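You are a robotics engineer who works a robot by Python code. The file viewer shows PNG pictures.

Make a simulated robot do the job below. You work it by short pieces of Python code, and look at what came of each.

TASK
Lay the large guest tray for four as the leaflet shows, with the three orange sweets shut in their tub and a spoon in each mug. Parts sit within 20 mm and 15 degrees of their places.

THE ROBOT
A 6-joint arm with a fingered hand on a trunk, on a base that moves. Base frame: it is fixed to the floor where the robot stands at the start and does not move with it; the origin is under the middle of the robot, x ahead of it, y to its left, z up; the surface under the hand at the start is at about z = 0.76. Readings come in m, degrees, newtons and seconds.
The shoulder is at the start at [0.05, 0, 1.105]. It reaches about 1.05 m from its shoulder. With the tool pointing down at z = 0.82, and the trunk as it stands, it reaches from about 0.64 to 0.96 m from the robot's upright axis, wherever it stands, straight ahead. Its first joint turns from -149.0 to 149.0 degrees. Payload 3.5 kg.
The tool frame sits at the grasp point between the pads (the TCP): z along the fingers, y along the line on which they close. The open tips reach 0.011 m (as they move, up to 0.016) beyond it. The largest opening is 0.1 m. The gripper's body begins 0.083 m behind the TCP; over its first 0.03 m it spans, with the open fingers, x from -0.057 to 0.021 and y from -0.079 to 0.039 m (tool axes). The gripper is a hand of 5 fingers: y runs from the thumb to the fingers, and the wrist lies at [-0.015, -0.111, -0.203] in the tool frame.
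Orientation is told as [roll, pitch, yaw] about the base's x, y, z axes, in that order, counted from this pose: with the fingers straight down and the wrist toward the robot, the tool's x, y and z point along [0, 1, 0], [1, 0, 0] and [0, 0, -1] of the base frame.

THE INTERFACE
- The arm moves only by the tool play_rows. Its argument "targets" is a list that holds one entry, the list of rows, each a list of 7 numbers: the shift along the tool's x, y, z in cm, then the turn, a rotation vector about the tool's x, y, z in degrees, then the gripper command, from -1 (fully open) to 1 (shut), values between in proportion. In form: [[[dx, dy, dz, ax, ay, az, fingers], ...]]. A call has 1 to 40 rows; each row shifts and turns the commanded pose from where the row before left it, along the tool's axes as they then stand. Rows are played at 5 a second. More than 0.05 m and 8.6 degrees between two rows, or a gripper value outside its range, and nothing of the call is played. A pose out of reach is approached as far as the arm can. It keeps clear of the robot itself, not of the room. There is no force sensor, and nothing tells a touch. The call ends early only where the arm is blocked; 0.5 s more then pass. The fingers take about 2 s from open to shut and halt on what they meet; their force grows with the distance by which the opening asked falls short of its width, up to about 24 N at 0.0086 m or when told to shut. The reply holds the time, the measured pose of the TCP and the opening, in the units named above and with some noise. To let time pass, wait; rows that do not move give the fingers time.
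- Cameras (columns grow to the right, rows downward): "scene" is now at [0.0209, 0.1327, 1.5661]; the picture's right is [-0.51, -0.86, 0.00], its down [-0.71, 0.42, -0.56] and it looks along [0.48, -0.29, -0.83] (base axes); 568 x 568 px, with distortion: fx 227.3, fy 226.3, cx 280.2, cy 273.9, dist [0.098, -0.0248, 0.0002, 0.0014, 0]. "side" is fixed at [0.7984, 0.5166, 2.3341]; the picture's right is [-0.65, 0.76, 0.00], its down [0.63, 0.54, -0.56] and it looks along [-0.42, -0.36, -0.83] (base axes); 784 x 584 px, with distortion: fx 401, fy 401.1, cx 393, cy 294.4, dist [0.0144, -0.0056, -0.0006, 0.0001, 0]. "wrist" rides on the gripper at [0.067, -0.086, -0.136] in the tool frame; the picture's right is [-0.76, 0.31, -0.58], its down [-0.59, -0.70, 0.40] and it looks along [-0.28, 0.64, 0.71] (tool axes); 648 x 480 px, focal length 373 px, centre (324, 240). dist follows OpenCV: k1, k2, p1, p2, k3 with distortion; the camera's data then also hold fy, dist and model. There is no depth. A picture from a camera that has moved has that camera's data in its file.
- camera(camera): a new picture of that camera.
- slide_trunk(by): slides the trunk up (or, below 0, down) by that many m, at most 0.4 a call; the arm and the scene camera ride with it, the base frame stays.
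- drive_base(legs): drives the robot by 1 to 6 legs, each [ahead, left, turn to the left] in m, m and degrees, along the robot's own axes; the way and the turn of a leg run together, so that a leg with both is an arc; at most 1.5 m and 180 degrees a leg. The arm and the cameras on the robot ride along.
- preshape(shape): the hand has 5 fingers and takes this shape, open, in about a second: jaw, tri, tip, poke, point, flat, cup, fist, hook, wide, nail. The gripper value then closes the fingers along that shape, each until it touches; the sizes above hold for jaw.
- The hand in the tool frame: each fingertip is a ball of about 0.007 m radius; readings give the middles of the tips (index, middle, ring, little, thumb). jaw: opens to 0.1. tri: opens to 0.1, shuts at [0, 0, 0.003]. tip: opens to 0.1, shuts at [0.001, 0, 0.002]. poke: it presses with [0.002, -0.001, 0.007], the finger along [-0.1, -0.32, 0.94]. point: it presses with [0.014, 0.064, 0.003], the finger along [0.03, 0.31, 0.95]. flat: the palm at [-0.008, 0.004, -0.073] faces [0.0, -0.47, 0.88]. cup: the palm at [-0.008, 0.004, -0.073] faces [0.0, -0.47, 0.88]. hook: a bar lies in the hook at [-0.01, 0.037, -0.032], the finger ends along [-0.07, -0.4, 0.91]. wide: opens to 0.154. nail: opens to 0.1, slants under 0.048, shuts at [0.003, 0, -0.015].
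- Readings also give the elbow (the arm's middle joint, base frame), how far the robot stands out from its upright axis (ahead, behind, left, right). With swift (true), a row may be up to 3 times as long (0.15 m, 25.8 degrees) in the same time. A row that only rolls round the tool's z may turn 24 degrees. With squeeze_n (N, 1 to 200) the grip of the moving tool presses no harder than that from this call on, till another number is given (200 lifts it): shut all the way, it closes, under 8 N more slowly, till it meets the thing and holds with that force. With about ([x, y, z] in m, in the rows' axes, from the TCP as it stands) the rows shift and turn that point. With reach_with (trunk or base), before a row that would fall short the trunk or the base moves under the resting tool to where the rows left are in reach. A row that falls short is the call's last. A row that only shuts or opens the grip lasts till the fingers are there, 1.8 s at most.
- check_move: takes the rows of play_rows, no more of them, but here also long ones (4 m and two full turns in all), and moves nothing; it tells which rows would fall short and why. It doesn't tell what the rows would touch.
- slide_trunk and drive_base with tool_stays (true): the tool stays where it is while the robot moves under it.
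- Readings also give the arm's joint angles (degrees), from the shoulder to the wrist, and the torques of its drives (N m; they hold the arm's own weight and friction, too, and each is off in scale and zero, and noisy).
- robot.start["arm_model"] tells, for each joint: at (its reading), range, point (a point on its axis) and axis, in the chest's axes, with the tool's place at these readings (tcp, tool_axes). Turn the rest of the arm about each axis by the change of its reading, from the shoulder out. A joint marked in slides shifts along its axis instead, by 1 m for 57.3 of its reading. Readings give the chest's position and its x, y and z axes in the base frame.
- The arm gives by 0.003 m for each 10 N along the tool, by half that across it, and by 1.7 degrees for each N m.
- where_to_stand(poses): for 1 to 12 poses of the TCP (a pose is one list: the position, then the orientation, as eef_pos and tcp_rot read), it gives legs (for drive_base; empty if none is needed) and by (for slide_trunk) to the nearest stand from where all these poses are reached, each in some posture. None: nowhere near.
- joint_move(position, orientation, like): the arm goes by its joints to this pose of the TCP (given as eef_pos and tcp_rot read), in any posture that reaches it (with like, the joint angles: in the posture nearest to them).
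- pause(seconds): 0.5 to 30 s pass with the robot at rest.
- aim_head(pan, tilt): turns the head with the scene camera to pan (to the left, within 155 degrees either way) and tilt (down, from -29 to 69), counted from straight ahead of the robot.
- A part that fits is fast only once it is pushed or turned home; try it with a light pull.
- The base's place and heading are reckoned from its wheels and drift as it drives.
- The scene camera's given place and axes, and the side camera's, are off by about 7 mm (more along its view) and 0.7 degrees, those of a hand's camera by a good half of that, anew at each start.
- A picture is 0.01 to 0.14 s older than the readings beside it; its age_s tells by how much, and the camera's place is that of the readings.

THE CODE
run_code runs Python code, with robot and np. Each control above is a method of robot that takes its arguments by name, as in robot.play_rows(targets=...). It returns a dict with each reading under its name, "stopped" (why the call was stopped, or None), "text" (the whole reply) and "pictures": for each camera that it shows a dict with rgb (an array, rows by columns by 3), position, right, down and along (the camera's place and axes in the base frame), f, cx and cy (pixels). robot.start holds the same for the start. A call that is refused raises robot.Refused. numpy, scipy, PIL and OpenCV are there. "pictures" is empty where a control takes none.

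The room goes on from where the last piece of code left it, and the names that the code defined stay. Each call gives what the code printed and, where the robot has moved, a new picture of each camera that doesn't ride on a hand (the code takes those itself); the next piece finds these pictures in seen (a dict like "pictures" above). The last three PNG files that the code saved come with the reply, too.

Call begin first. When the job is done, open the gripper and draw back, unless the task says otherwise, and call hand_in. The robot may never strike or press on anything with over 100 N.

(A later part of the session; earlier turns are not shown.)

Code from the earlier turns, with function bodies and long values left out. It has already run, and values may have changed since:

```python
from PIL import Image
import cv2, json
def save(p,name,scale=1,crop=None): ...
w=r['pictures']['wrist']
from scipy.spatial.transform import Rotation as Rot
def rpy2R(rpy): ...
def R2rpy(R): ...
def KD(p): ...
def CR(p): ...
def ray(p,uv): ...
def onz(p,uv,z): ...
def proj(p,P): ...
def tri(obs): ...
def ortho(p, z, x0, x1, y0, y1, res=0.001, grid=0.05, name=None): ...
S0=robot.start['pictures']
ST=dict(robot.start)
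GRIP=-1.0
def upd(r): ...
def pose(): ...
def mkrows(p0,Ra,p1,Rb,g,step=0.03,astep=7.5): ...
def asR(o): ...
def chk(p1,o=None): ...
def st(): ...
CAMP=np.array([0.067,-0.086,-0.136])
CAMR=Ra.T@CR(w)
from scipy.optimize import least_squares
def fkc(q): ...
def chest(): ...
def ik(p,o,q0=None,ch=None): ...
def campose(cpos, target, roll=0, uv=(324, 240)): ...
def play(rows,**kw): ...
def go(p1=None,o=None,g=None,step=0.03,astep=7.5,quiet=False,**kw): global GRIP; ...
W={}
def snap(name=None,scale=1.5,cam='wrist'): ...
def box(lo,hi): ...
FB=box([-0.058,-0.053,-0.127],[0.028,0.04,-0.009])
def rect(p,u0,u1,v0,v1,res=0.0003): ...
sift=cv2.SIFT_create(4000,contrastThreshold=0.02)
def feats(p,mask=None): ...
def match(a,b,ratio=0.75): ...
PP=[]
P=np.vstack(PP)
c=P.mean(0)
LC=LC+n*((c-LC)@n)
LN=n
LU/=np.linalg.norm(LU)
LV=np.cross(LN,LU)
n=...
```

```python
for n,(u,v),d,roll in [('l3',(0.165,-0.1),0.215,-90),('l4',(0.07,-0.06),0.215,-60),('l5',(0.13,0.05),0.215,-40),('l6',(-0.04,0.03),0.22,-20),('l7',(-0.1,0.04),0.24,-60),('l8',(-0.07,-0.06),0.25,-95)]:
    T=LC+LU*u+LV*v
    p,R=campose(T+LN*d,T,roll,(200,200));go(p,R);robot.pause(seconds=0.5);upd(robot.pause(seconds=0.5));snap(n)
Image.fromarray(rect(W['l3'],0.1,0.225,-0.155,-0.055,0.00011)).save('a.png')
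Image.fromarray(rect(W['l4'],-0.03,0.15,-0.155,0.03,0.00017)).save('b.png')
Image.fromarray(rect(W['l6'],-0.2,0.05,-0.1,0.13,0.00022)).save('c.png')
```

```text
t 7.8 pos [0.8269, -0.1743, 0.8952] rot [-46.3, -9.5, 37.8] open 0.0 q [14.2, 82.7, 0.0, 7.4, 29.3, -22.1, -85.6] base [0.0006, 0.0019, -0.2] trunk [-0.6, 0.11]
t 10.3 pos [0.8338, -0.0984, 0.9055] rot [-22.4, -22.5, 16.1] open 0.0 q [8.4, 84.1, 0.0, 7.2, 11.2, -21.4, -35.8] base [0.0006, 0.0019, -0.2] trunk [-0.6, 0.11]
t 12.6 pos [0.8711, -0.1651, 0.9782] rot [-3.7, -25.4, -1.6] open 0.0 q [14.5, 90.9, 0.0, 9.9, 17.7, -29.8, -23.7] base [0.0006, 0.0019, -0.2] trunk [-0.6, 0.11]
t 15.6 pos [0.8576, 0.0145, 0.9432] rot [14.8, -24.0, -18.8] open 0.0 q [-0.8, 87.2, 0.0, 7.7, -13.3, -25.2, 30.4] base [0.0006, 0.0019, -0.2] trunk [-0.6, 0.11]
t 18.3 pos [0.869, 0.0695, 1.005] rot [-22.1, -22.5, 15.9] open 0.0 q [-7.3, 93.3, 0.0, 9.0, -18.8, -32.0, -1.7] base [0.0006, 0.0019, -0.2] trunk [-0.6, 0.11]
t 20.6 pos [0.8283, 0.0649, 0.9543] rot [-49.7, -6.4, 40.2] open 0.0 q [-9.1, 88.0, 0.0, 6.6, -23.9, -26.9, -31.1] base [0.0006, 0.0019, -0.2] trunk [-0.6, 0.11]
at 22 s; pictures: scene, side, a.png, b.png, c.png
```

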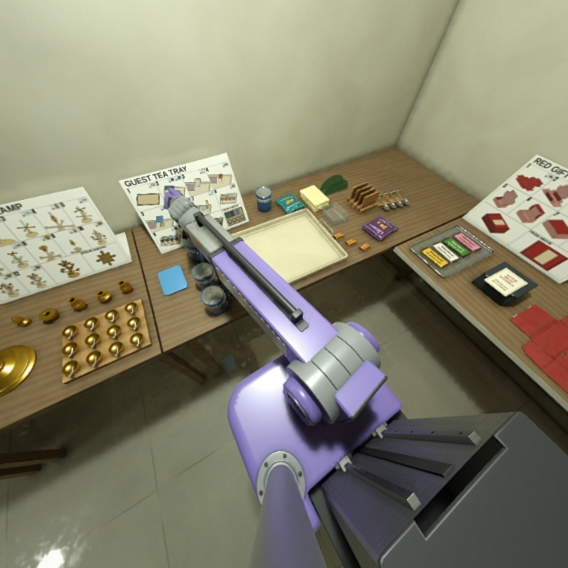

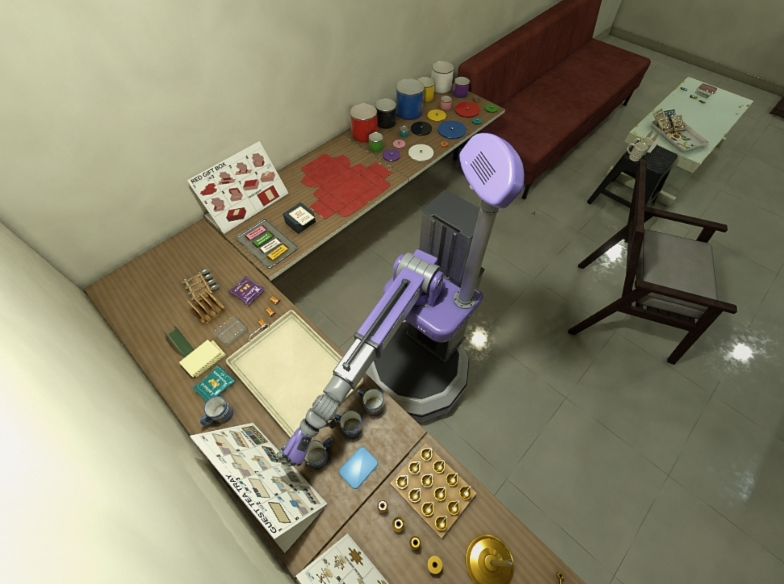

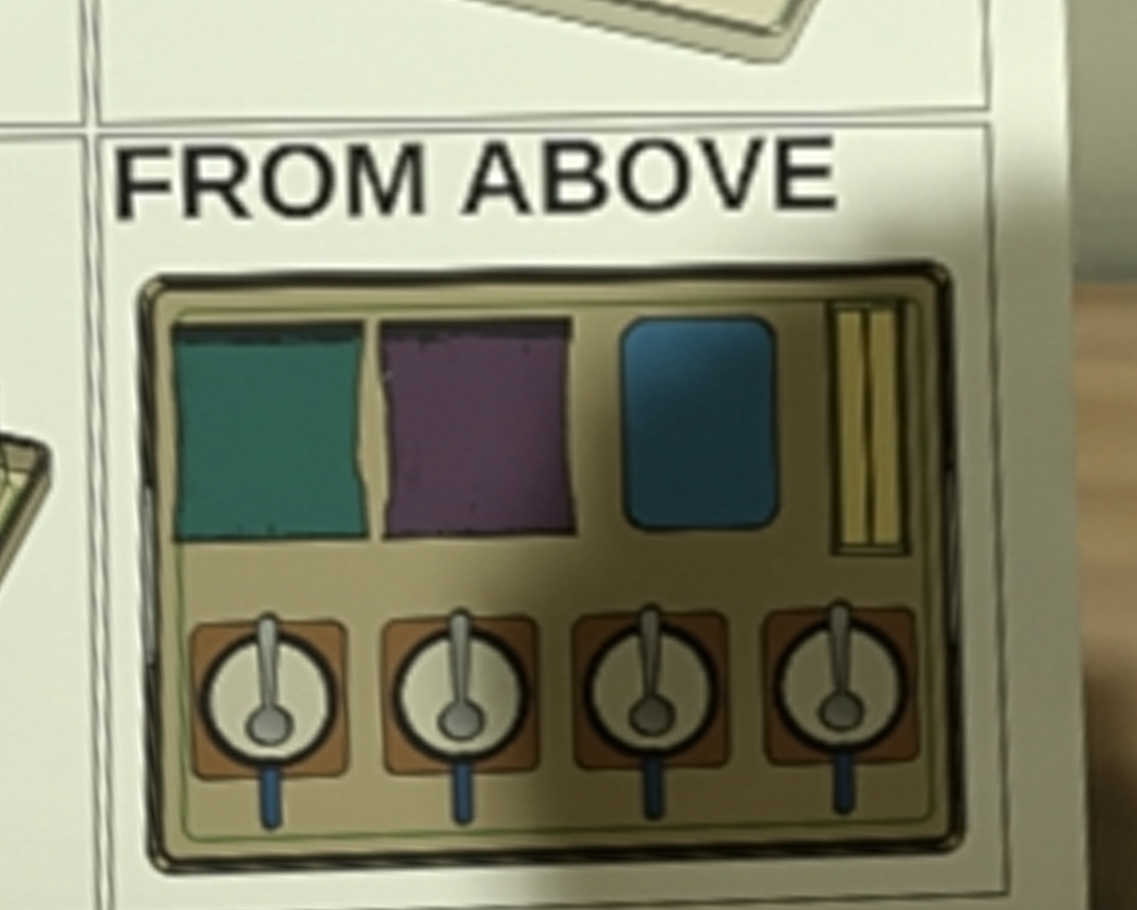

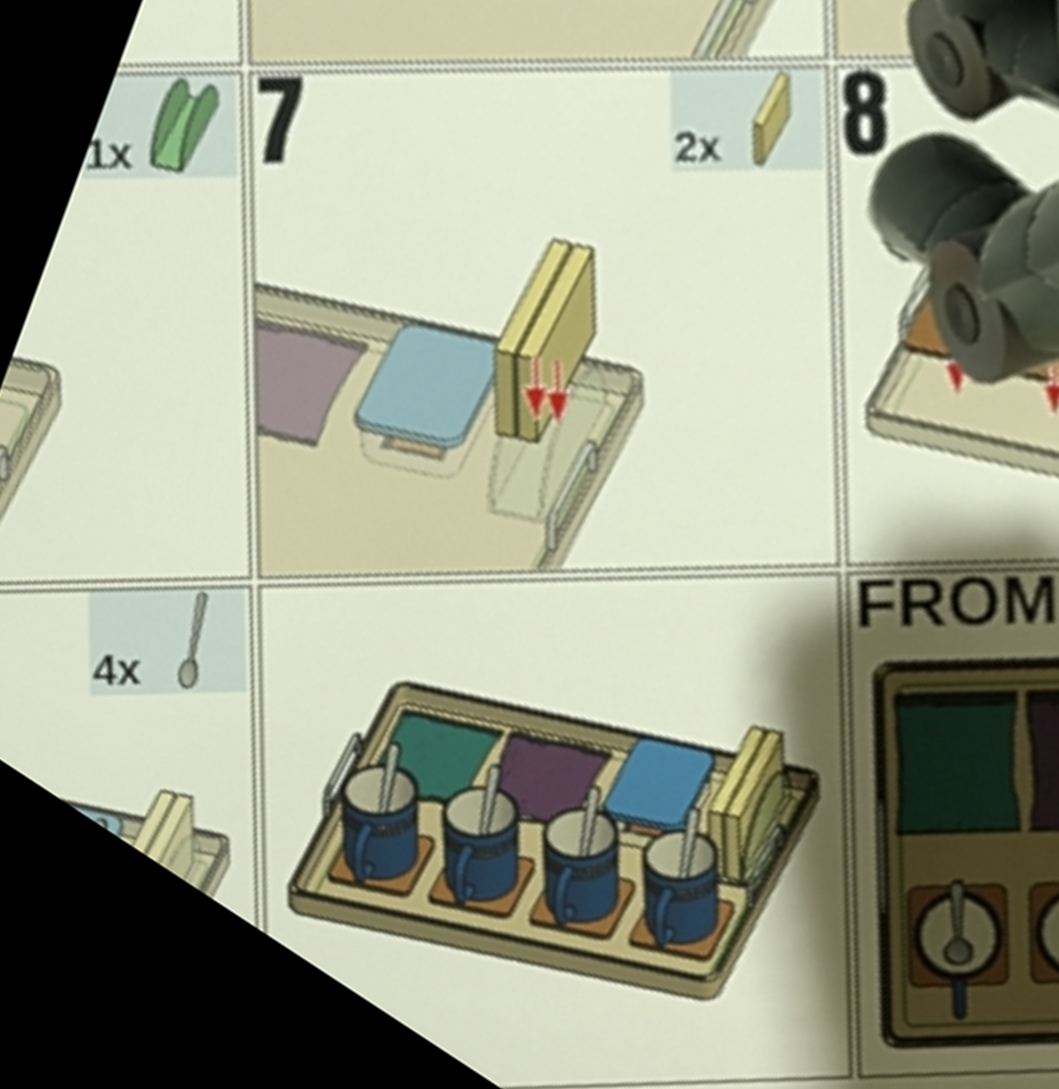

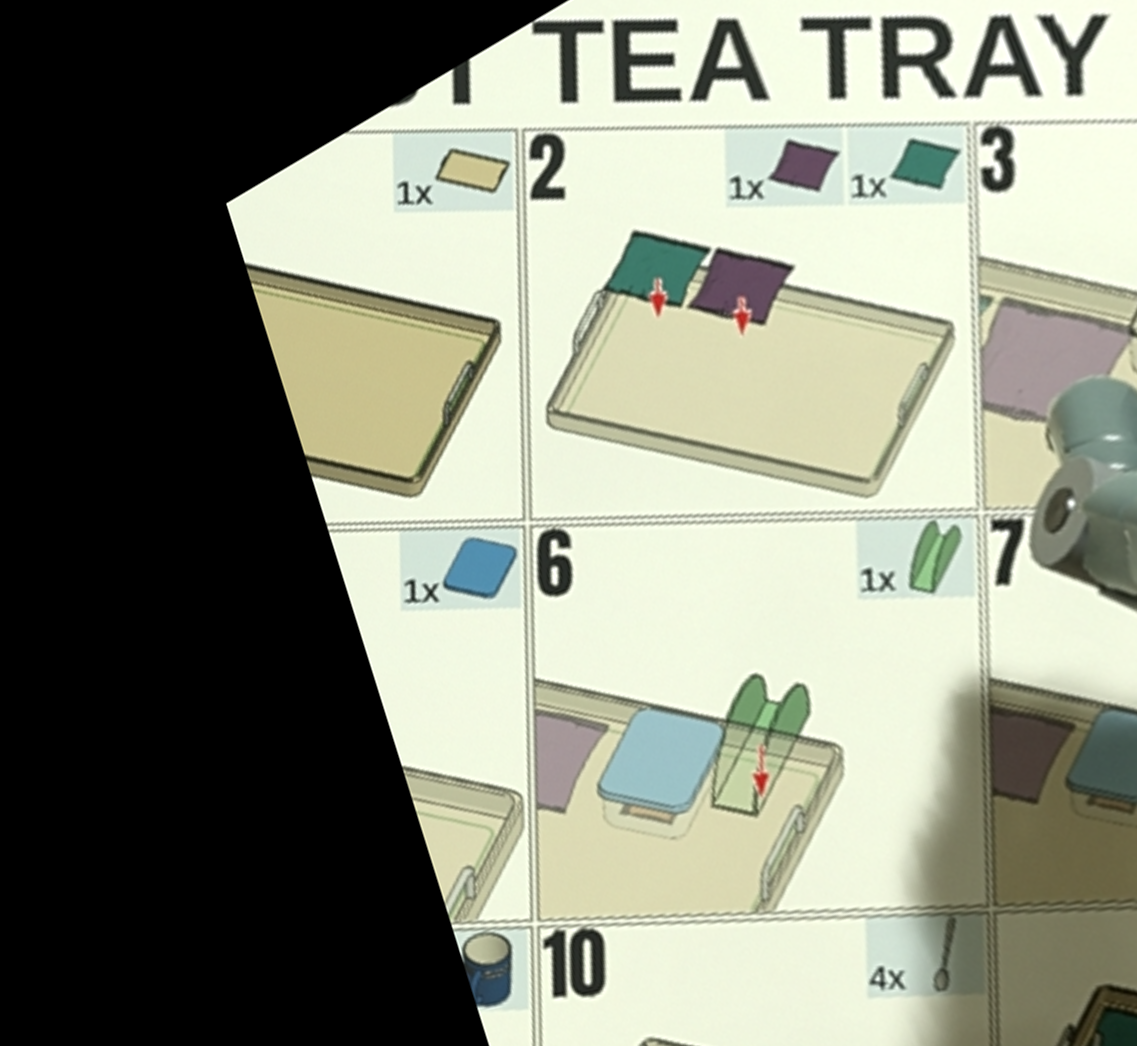

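```python
Image.fromarray(rect(W['l5'],0.0,0.225,-0.07,0.12,0.0002)).save('a.png')
Image.fromarray(rect(W['l8'],-0.21,0.03,-0.16,0.05,0.00022)).save('b.png')
Image.fromarray(rect(W['l7'],-0.21,0.03,-0.07,0.16,0.00022)).save('c.png')
```

```text
at 22 s; pictures: a.png, b.png, c.png
```

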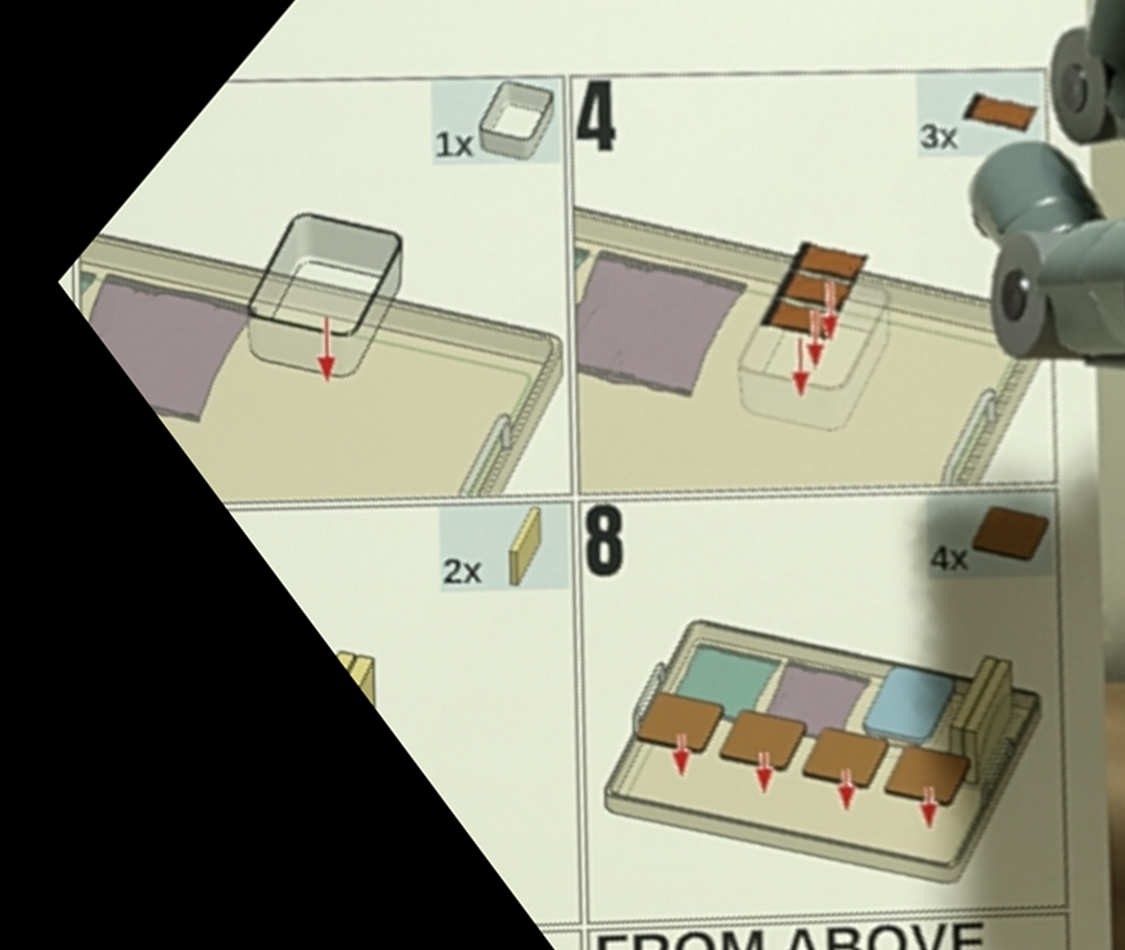

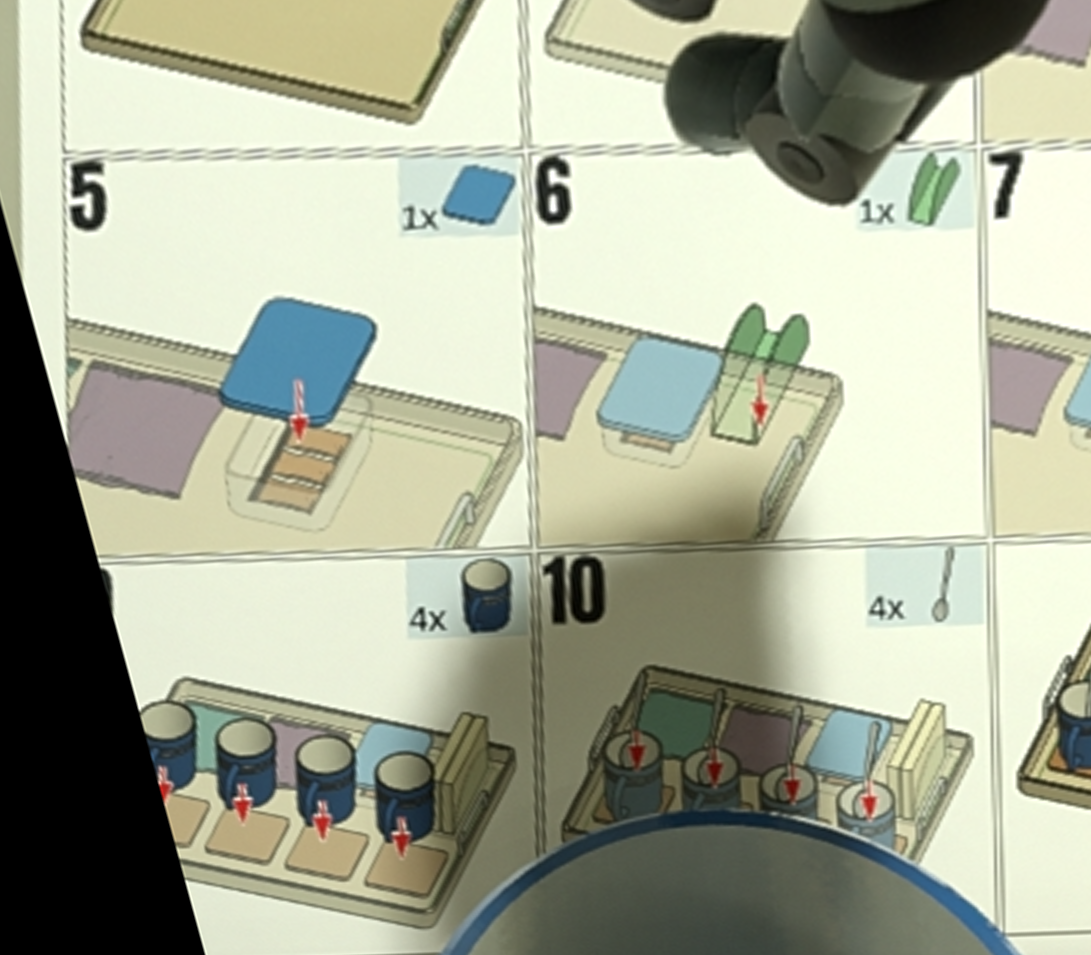

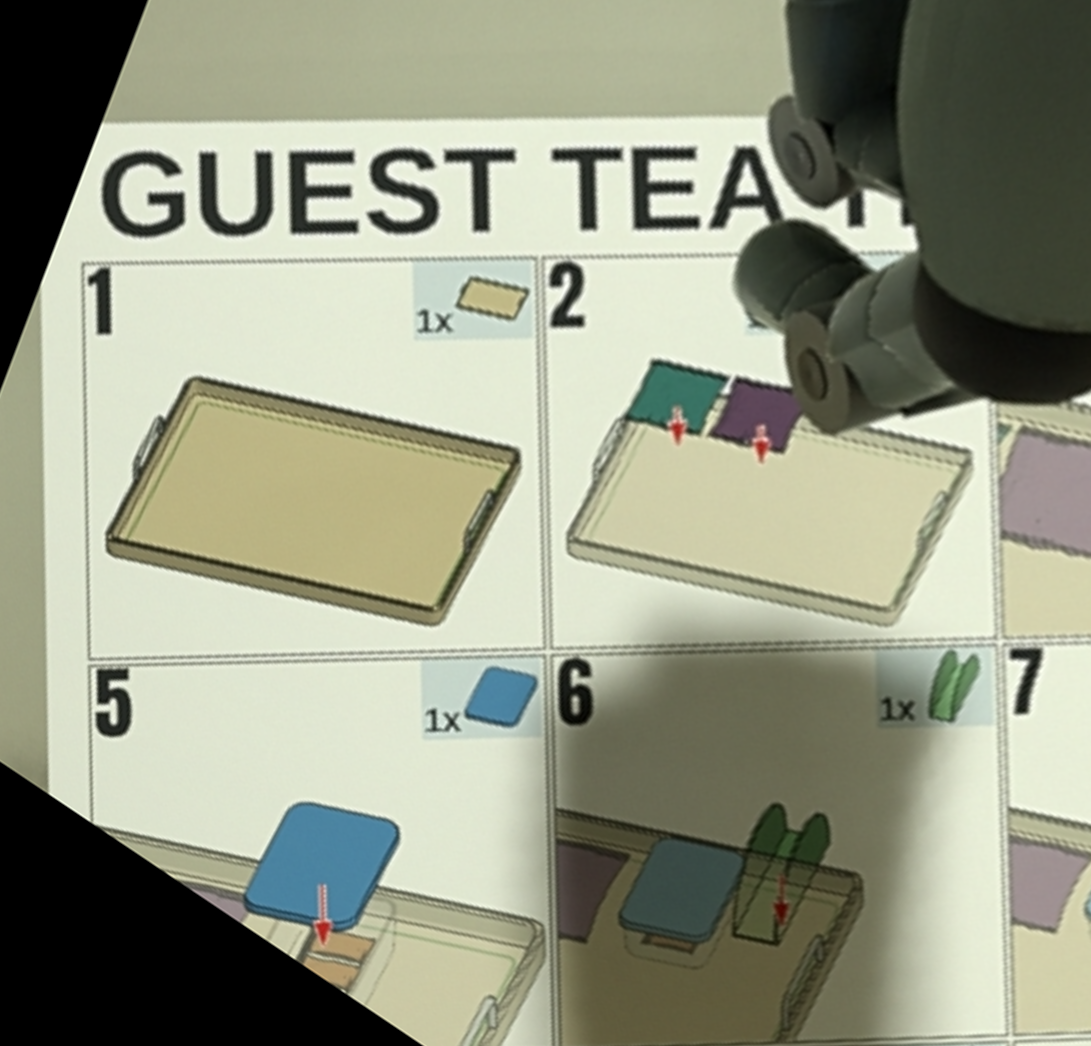

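```python
go([0.72,0.0,1.05],[-20,-10,15])
def corr(p,x):
    q=dict(p);C=CR(p);q['position']=np.array(p['position'])+C@x[:3];C=C@Rot.from_rotvec(x[3:6]).as_matrix()
    q['right'],q['down'],q['along']=C.T;return q
names=['w0']+['l%d'%i for i in range(9)]
FE={n:feats(W[n]) for n in names}
pairs=[]
for i,a in enumerate(names):
    for b in names[i+1:]:
        ka,da=FE[a];kb,db=FE[b]
        m=cv2.BFMatcher().knnMatch(da,db,k=2);g=[x for x,y in m if x.distance<0.7*y.distance]
        if len(g)<15: continue
        A=np.array([ka[x.queryIdx].pt for x in g]);B=np.array([kb[x.trainIdx].pt for x in g])
        def onl(p,uv):
            d=ray(p,uv);o=p['position'];return o+d*(((LC-o)@LN)/(d@LN))[:,None]
        k=(np.linalg.norm(onl(W[a],A)-onl(W[b],B),axis=1)<0.015)&(np.linalg.norm(A-B,axis=1)>3);A=A[k];B=B[k]
        if len(A)<15: continue
        H,inl=cv2.findHomography(A,B,cv2.RANSAC,1.0);inl=np.where(inl.ravel()>0)[0]
        if len(inl)<15: continue
        inl=np.random.permutation(inl)[:40];pairs.append((a,b,A[inl],B[inl]))
print(len(pairs))
def wray(p,uv):
    d=np.c_[(uv[:,0]-324)/373,(uv[:,1]-240)/373,np.ones(len(uv))];return d@np.array([p['right'],p['down'],p['along']])
def res(x):
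    P={n:corr(corr(W[n],x[9+6*i:15+6*i]),x[:6]) for i,n in enumerate(names)}
    n_=LN+LU*x[6]+LV*x[7];n_/=np.linalg.norm(n_);c=LC+LN*x[8];out=[]
    for a,b,A,B in pairs:
        X=[]
        for p,uv in((P[a],A),(P[b],B)):
            d=wray(p,uv);o=p['position'];X.append(o+d*(((c-o)@n_)/(d@n_))[:,None])
        D=X[0]-X[1];out+= [D@LU/0.0005,D@LV/0.0005]
    out.append(x[:3]/0.004);out.append(x[3:6]/0.007)
    e=x[9:].reshape(-1,6);out+=[e[:,:3].ravel()/0.0004,e[:,3:].ravel()/0.001]
    return np.concatenate(out)
s=least_squares(res,np.zeros(9+6*len(names)),x_scale=0.001);print(s.x[:9],np.degrees(s.x[3:6]),np.sqrt((s.fun**2).mean()));print(s.x[9:].reshape(-1,6)*1000)
print(np.sqrt(np.diag(np.linalg.inv(s.jac.T@s.jac)))[:9])
ortho(S0['side'],0.0,-1.3,0.9,-1.2,1.2,0.0025,0.2,'o1.png');
```

```text
off by [0.0024 0.0005 0.0019] 0.5 deg | time: 23.3 / eef_pos: [0.7224, 0.0005, 1.0519] / tcp_rot: [-20.2, -10.0, 15.5] / opening: 0.0 / shape: fist / fingertips: [[0.0034, -0.0158, -0.0451], [-0.0099, -0.0196, -0.0448], [-0.0229, -0.0226, -0.0511], [
t 23.3 pos [0.7224, 0.0005, 1.0519] rot [-20.2, -10.0, 15.5] open 0.0 q [-1.6, 103.2, 0.0, 3.0, -6.9, -53.0, -17.4] base [0.0006, 0.0019, -0.2] trunk [-0.6, 0.11]
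39
[-0.0041  0.0017 -0.004  -0.0079 -0.0052  0.0041  0.0256  0.0205  0.0007] [-0.4509 -0.2999  0.233 ] 0.47416289405957684
[[ 0.3531  0.2398  0.3865 -0.462   1.5829 -0.4744]
 [ 1.1635 -0.9352  0.0339  1.205   1.6812  0.4398]
 [-0.4795  0.1805 -0.7537  0.6347 -1.1801 -0.5603]
 [ 0.3868 -0.2799  0.6509 -0.2199 -0.4232  0.9877]
 [-0.2373  0.0396  1.1458 -0.5686  0.0179 -0.7621]
 [-0.8286  0.112   0.1334 -0.0487 -0.8285 -0.303 ]
 [ 0.2014  0.4215 -0.9767 -0.6298 -0.2887 -0.2331]
 [-0.5564 -0.0036 -0.4978  0.0863 -0.7739  0.9252]
 [ 0.4069  0.0451  0.3281  0.5722  0.8521 -0.1251]
 [-0.4469  0.1978 -0.4969 -0.7299 -0.7465  0.1883]]
[0.0006 0.0004 0.0013 0.0009 0.0009 0.0013 0.001  0.0011 0.0014]
at 23 s; pictures: scene, side, o1.png
```

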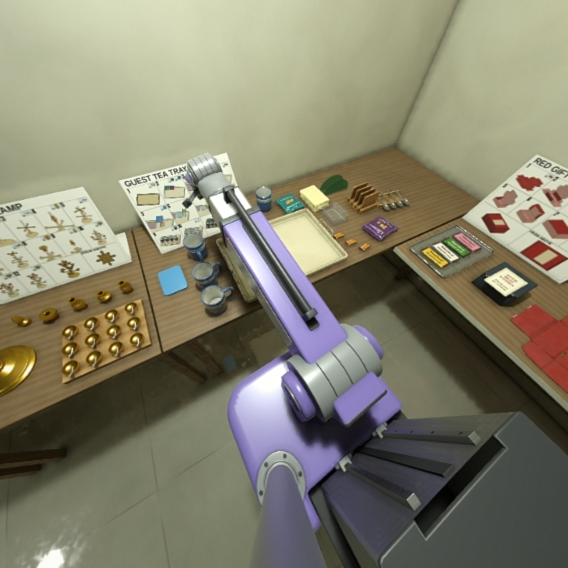

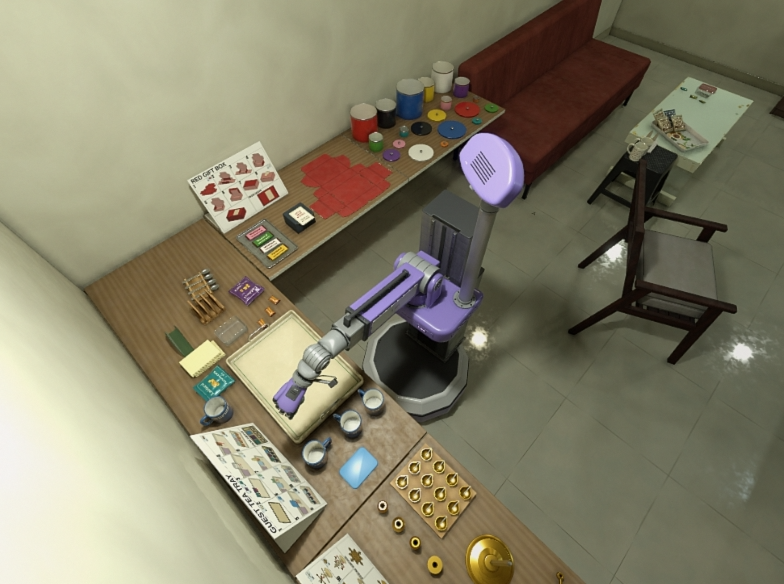

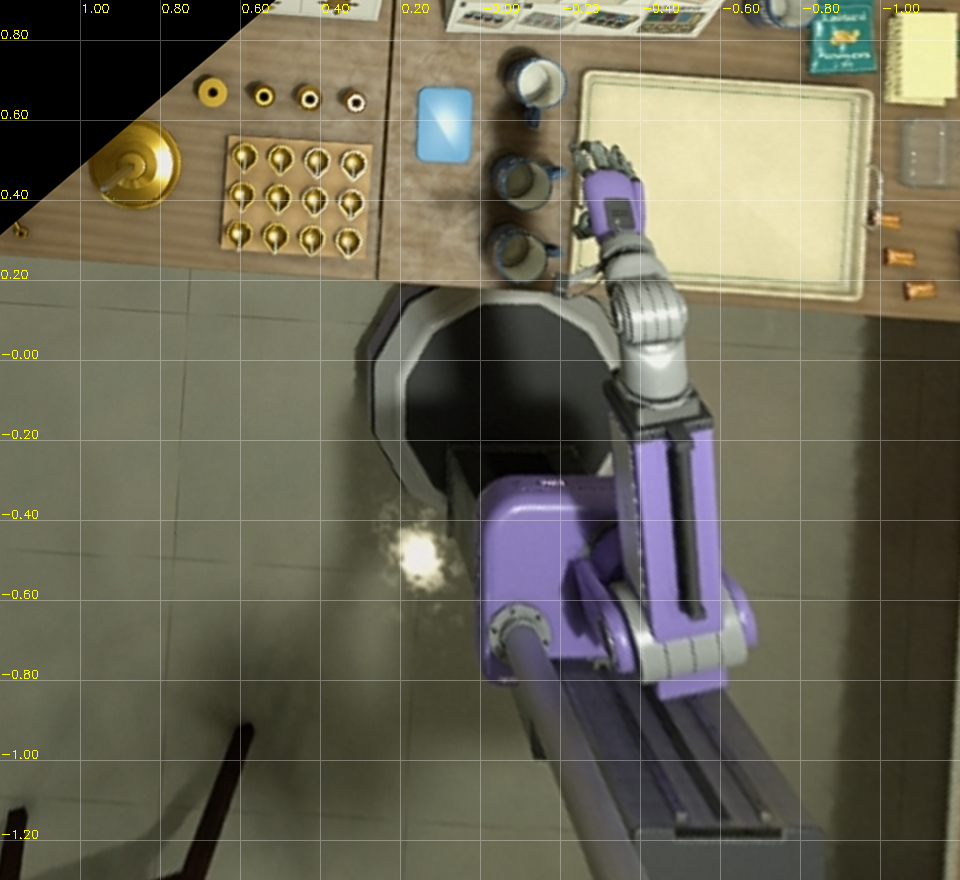

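```python
CAL=s.x[:6].copy()
Wraw=dict(W)
for n in names: W[n]=corr(Wraw[n],CAL)
CAMP0=CAMP.copy();CAMR0=CAMR.copy()
Cs=[];Ps=[]
for n in names[4:]:
    p=W[n];R=rpy2R(p['st']['tcp_rot']);Cs.append(R.T@CR(p));Ps.append(R.T@(p['position']-p['st']['eef_pos']))
CAMR=Rot.from_matrix(np.array(Cs)).mean().as_matrix();CAMP=np.mean(Ps,0);print(CAMP,np.std(Ps,0),CAMR)
def settle(t=0.5): return upd(robot.pause(seconds=t))
def snap(name=None,scale=1.5,cam='wrist',sv=True):
    p=robot.camera(camera=cam)['pictures'][cam]; p=dict(p); p['st']=dict(ST)
    if cam=='wrist': p=corr(p,CAL)
    if name:
        W[name]=p
        if sv: save(p,name+'.png',scale)
    return p
def go(p1=None,o=None,g=None,step=0.03,astep=7.5,quiet=False,**kw):
    global GRIP
    if g is not None: GRIP=float(g)
    p0,Ra=pose(); Rb=Ra if o is None else asR(o); p1=p0 if p1 is None else np.array(p1,float)
    r=play(mkrows(p0,Ra,p1,Rb,GRIP,step,astep),**kw)
    settle()
    p,R=pose(); e=np.linalg.norm(p-p1); ea=np.degrees(Rot.from_matrix(R.T@Rb).magnitude())
    if e>0.003 or ea>1.5: print('  off by',(p-p1).round(4),round(ea,1),'deg |',r['text'][:150].replace('\n',' / '))
    if not quiet: st()
    return r
def viewpose(T,o,dist,uv=(190,260)):
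    R=asR(o);d=np.array([(uv[0]-324)/373,(uv[1]-240)/373,1]);d/=np.linalg.norm(d)
    return np.array(T)-R@(CAMP+CAMR@d*dist),R
settle()
for T,o in [([0.85,-0.45,0.78],[0,10,-30]),([0.85,-0.7,0.78],[0,10,-40]),([0.6,-0.75,0.78],[0,15,-55]),([0.55,-0.55,0.78],[0,20,-50]),([0.6,-0.25,0.78],[0,20,-30])]:
    p,R=viewpose(T,o,0.38,(170,280));print(p,ik(p,R))
```

```text
[ 0.0694 -0.0914 -0.1365] [0.0014 0.0007 0.0009] [[-0.7605 -0.5837 -0.2843]
 [ 0.307  -0.7091  0.6347]
 [-0.5721  0.3955  0.7185]]
[ 0.8021 -0.4892  0.9991] (array([ 34.3664,  97.7367,   0.    ,  19.    ,   2.0626, -68.9634,  -4.473 ]), np.float64(1.594121277215291))
[ 0.796  -0.7303  0.9991] (array([ 45.5105,  95.4911,   0.    ,  19.    ,   2.2545, -54.086 ,  -4.9889]), np.float64(13.441827371784902))
[ 0.551  -0.781   1.0002] (array([ 58.449 ,  97.5615,   0.    ,  19.    ,   1.225 , -69.1547,  -3.1424]), np.float64(5.592614390535196))
[ 0.5163 -0.5999  0.9996] (array([ 53.4568,  99.6587,   0.    ,  14.6527,   1.0247, -82.6678,  -3.4327]), np.float64(9.496899538692109e-14))
[ 0.5853 -0.3084  0.9996] (array([ 31.4399, 101.958 ,   0.    ,   6.6226,   0.4229, -84.9423,  -1.4123]), np.float64(2.736989033853886e-13))
at 24 s; pictures: scene, side
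```

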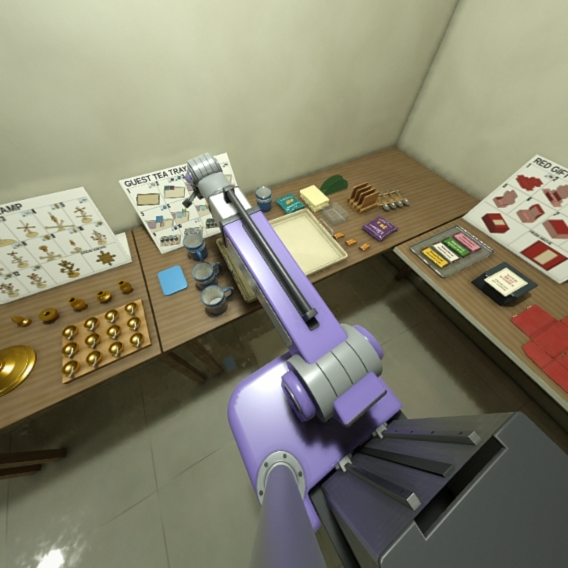

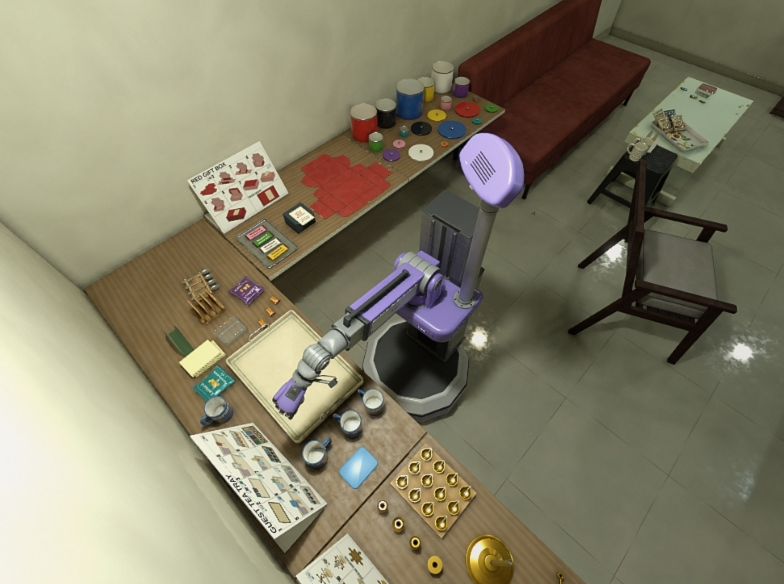

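```python
for n,p,o in [('s1',[0.76,-0.2,1.03],[0,10,-20]),('s2',[0.76,-0.46,1.0],[0,5,-30]),('s3',[0.68,-0.64,1.0],[0,-5,-45]),('s4',[0.5,-0.78,1.0],[0,5,-60])]:
    print(ik(p,o)[1]);go(p,o);snap(n)
```

```text
2.273730156045417e-14
t 26.2 pos [0.7595, -0.2, 1.0279] rot [0.1, 9.9, -20.2] open 0.0 q [16.6, 102.2, 0.0, 11.2, -1.6, -75.2, 3.7] base [0.0006, 0.0019, -0.2] trunk [-0.6, 0.11]
1.9171642026993555e-14
  off by [-0.0028  0.0003 -0.0022] 0.4 deg | time: 28.9 / eef_pos: [0.7572, -0.4597, 0.9977] / tcp_rot: [0.0, 5.2, -29.7] / opening: 0.0 / shape: fist / fingertips: [[0.0034, -0.0158, -0.0451], [-0.0099, -
t 29.4 pos [0.7572, -0.4597, 0.9978] rot [0.0, 5.2, -29.7] open 0.0 q [34.6, 98.0, 0.0, 16.0, 2.7, -66.3, -5.2] base [0.0006, 0.0019, -0.2] trunk [-0.6, 0.11]
2.811661156230779e-14
t 31.8 pos [0.6805, -0.6397, 1.0022] rot [0.1, -5.2, -45.5] open 0.0 q [46.6, 96.7, 0.0, 16.8, 1.0, -54.5, -1.3] base [0.0006, 0.0019, -0.2] trunk [-0.6, 0.11]
0.1295772620355919
t 34.9 pos [0.5016, -0.781, 1.0012] rot [0.0, 5.1, -59.5] open 0.0 q [61.0, 97.7, 0.0, 19.2, 0.7, -65.8, -1.5] base [0.0006, 0.0019, -0.2] trunk [-0.6, 0.11]
at 35 s; pictures: scene, side, s2.png, s3.png, s4.png
```

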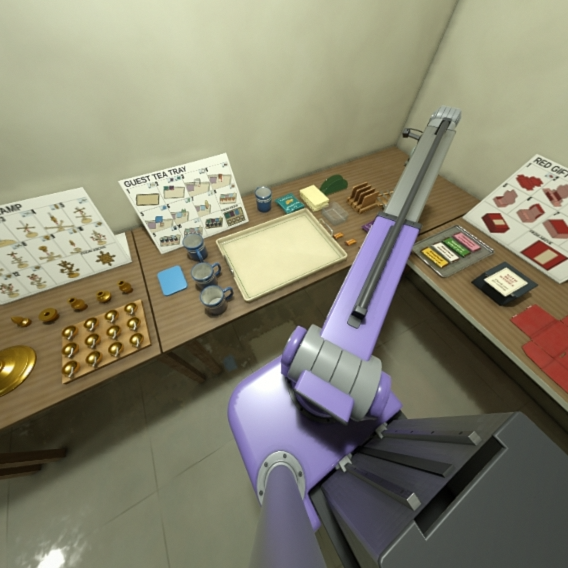

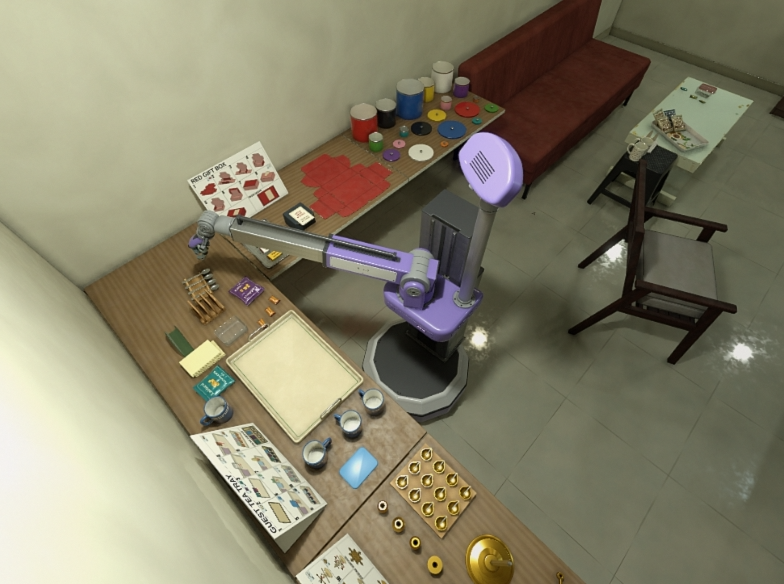

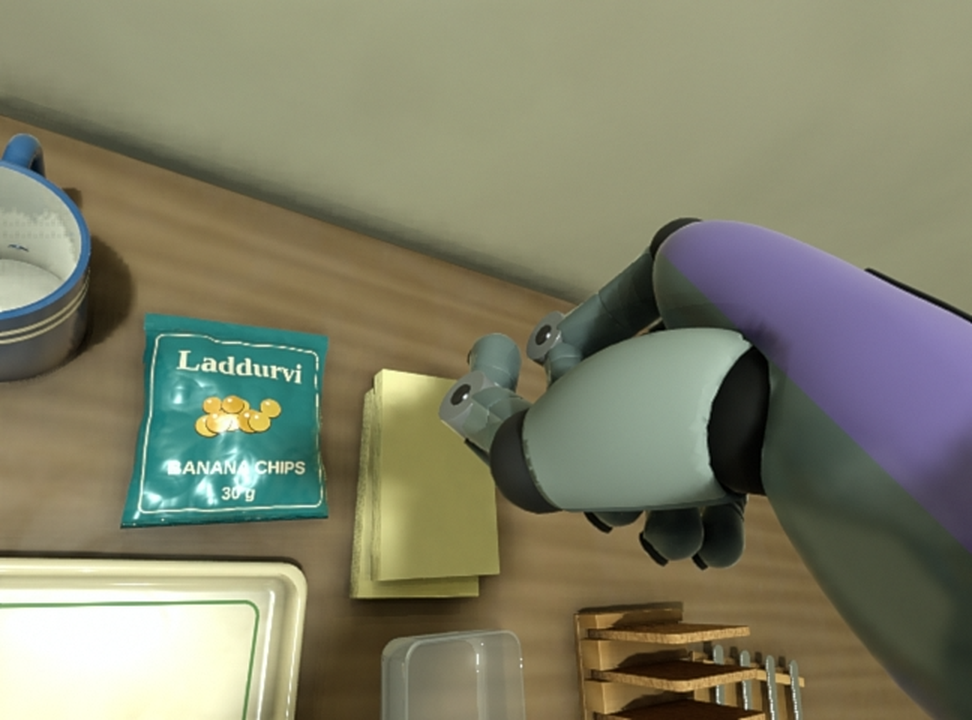

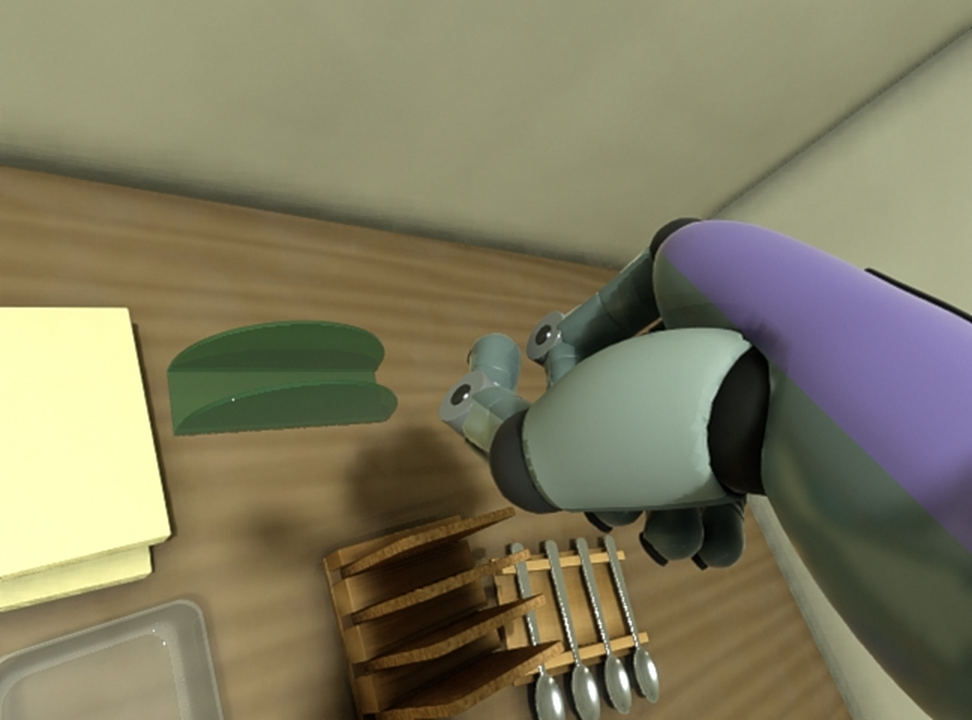

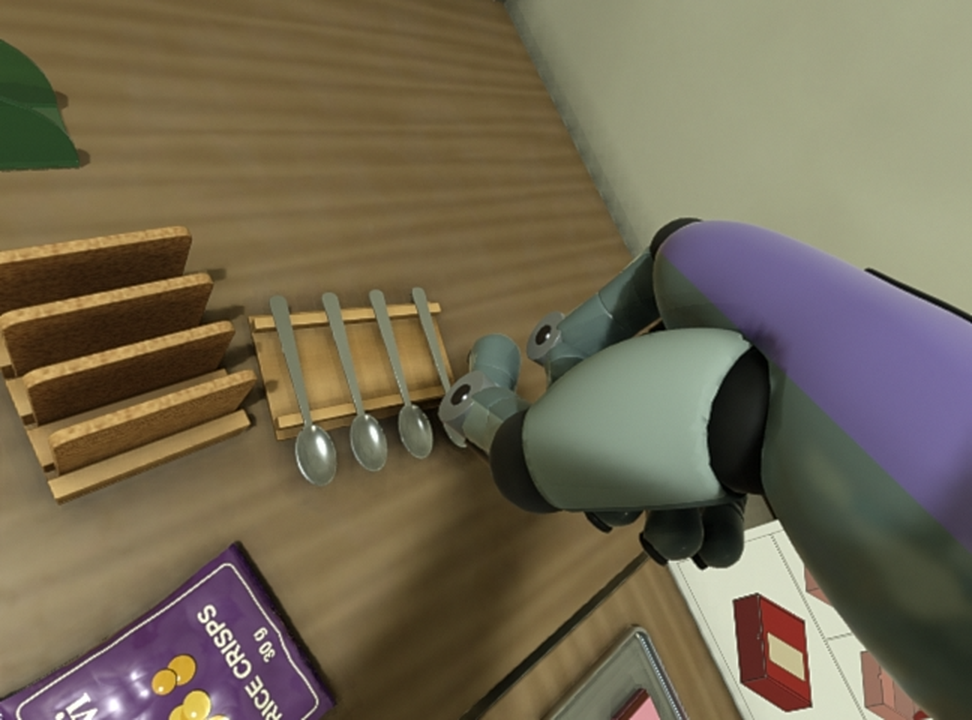

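```python
for n,p,o in [('s5',[0.42,-0.70,1.0],[0,15,-65]),('s6',[0.56,-0.60,1.0],[0,20,-45]),('s7',[0.44,-0.5,1.02],[0,25,-50])]:
    print(ik(p,o)[1]);go(p,o);snap(n)
```

```text
1.7308283091634484e-14
t 36.7 pos [0.4185, -0.6997, 0.9995] rot [-0.3, 15.1, -65.4] open 0.0 q [63.1, 99.4, 0.0, 15.1, -1.1, -77.4, 2.2] base [0.0006, 0.0019, -0.2] trunk [-0.6, 0.11]
2.9922685125866805e-14
t 38.9 pos [0.5599, -0.602, 0.9999] rot [0.0, 19.8, -45.2] open 0.0 q [51.0, 99.3, 0.0, 16.2, 1.7, -82.2, -5.9] base [0.0006, 0.0019, -0.2] trunk [-0.6, 0.11]
1.6350019177209184e-14
t 41.2 pos [0.4406, -0.4997, 1.0202] rot [-0.2, 24.8, -50.0] open 0.0 q [53.3, 103.3, 0.0, 8.9, 0.5, -91.1, -3.4] base [0.0006, 0.0019, -0.2] trunk [-0.6, 0.11]
at 41 s; pictures: scene, side, s5.png, s6.png, s7.png
```

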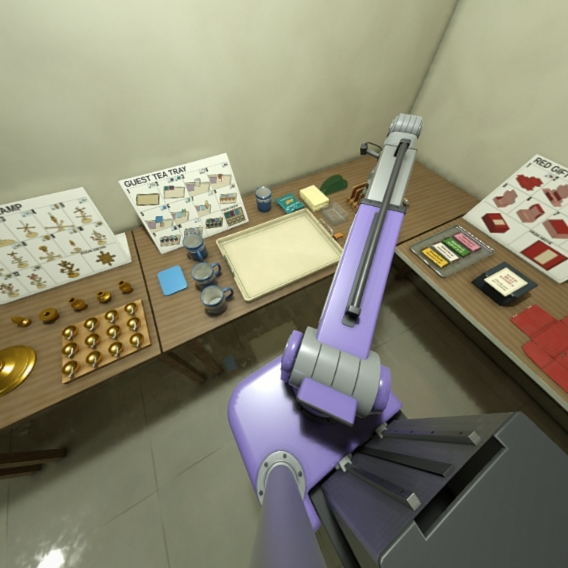

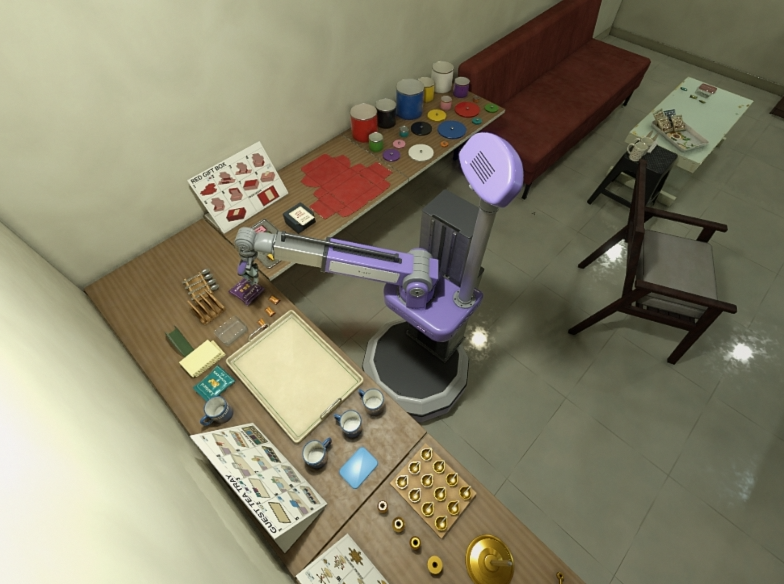

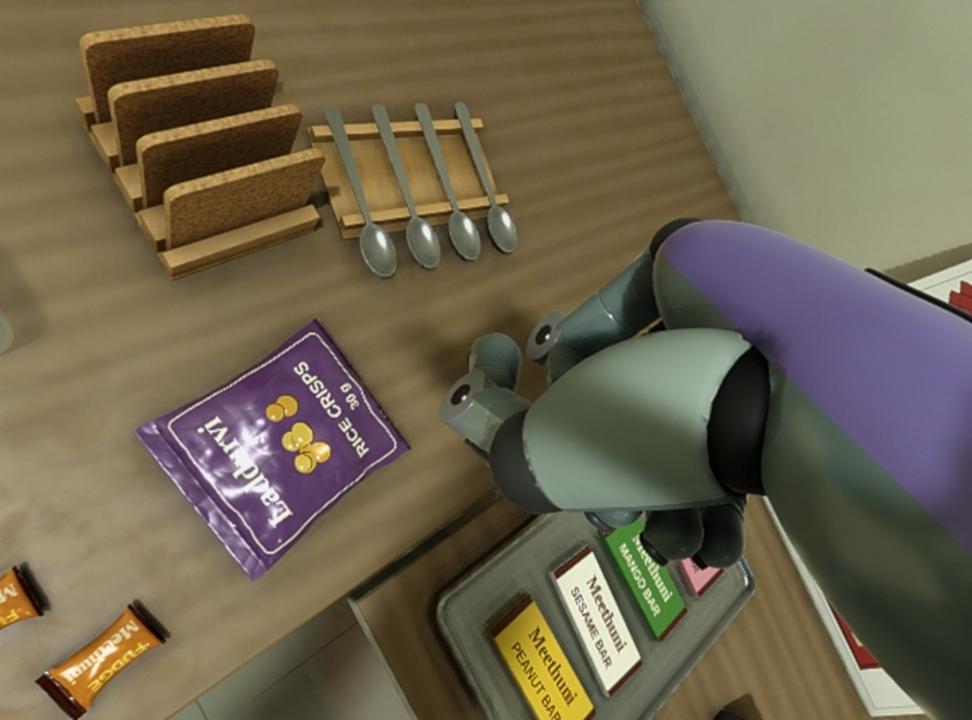

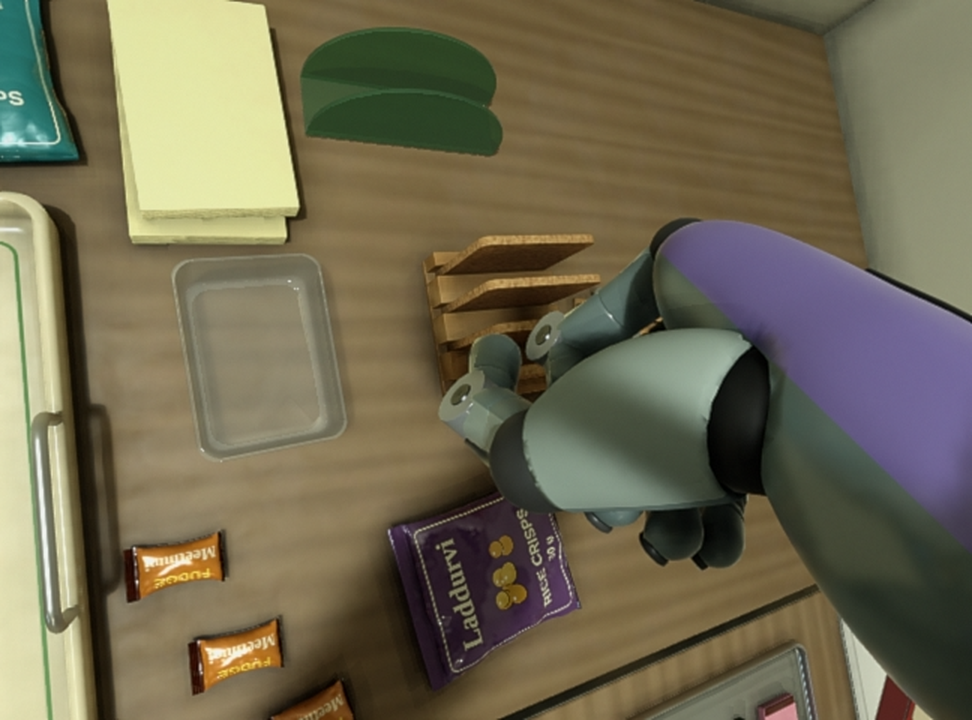

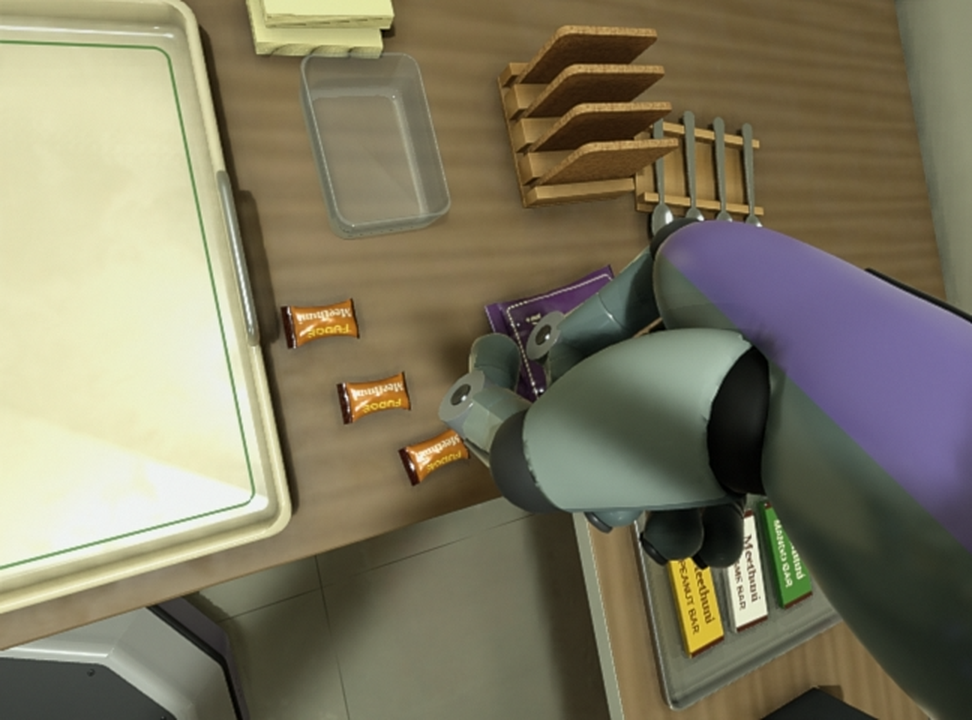

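```python
for n,p,o in [('s8',[0.58,-0.25,1.08],[0,20,-25]),('s9',[0.56,-0.02,1.06],[0,25,-10]),('s10',[0.66,0.12,1.04],[0,20,0])]:
    print(ik(p,o)[1]);go(p,o);snap(n)
```

```text
9.61253795595227e-13
  off by [-0.0013  0.0001  0.003 ] 0.3 deg | time: 44.2 / eef_pos: [0.5787, -0.25, 1.083] / tcp_rot: [0.0, 20.4, -25.0] / opening: 0.0 / shape: fist / fingertips: [[0.0034, -0.0158, -0.0451], [-0.0099, -0.
t 44.7 pos [0.5787, -0.2499, 1.083] rot [0.0, 20.3, -25.0] open 0.0 q [26.9, 110.6, 0.0, 6.2, 0.6, -94.0, -1.7] base [0.0006, 0.0019, -0.2] trunk [-0.6, 0.11]
1.2521900729339616e-11
t 47.4 pos [0.5606, -0.0205, 1.0576] rot [0.3, 24.9, -10.1] open 0.0 q [4.0, 110.5, 0.0, 2.7, -1.0, -98.5, 6.1] base [0.0006, 0.0019, -0.2] trunk [-0.6, 0.11]
6.311916081835781e-12
t 49.5 pos [0.6599, 0.1212, 1.0396] rot [-0.1, 20.1, 0.0] open 0.0 q [-10.5, 105.7, 0.0, 7.2, -3.1, -89.0, 10.0] base [0.0006, 0.0019, -0.2] trunk [-0.6, 0.11]
at 50 s; pictures: scene, side, s8.png, s9.png, s10.png
```

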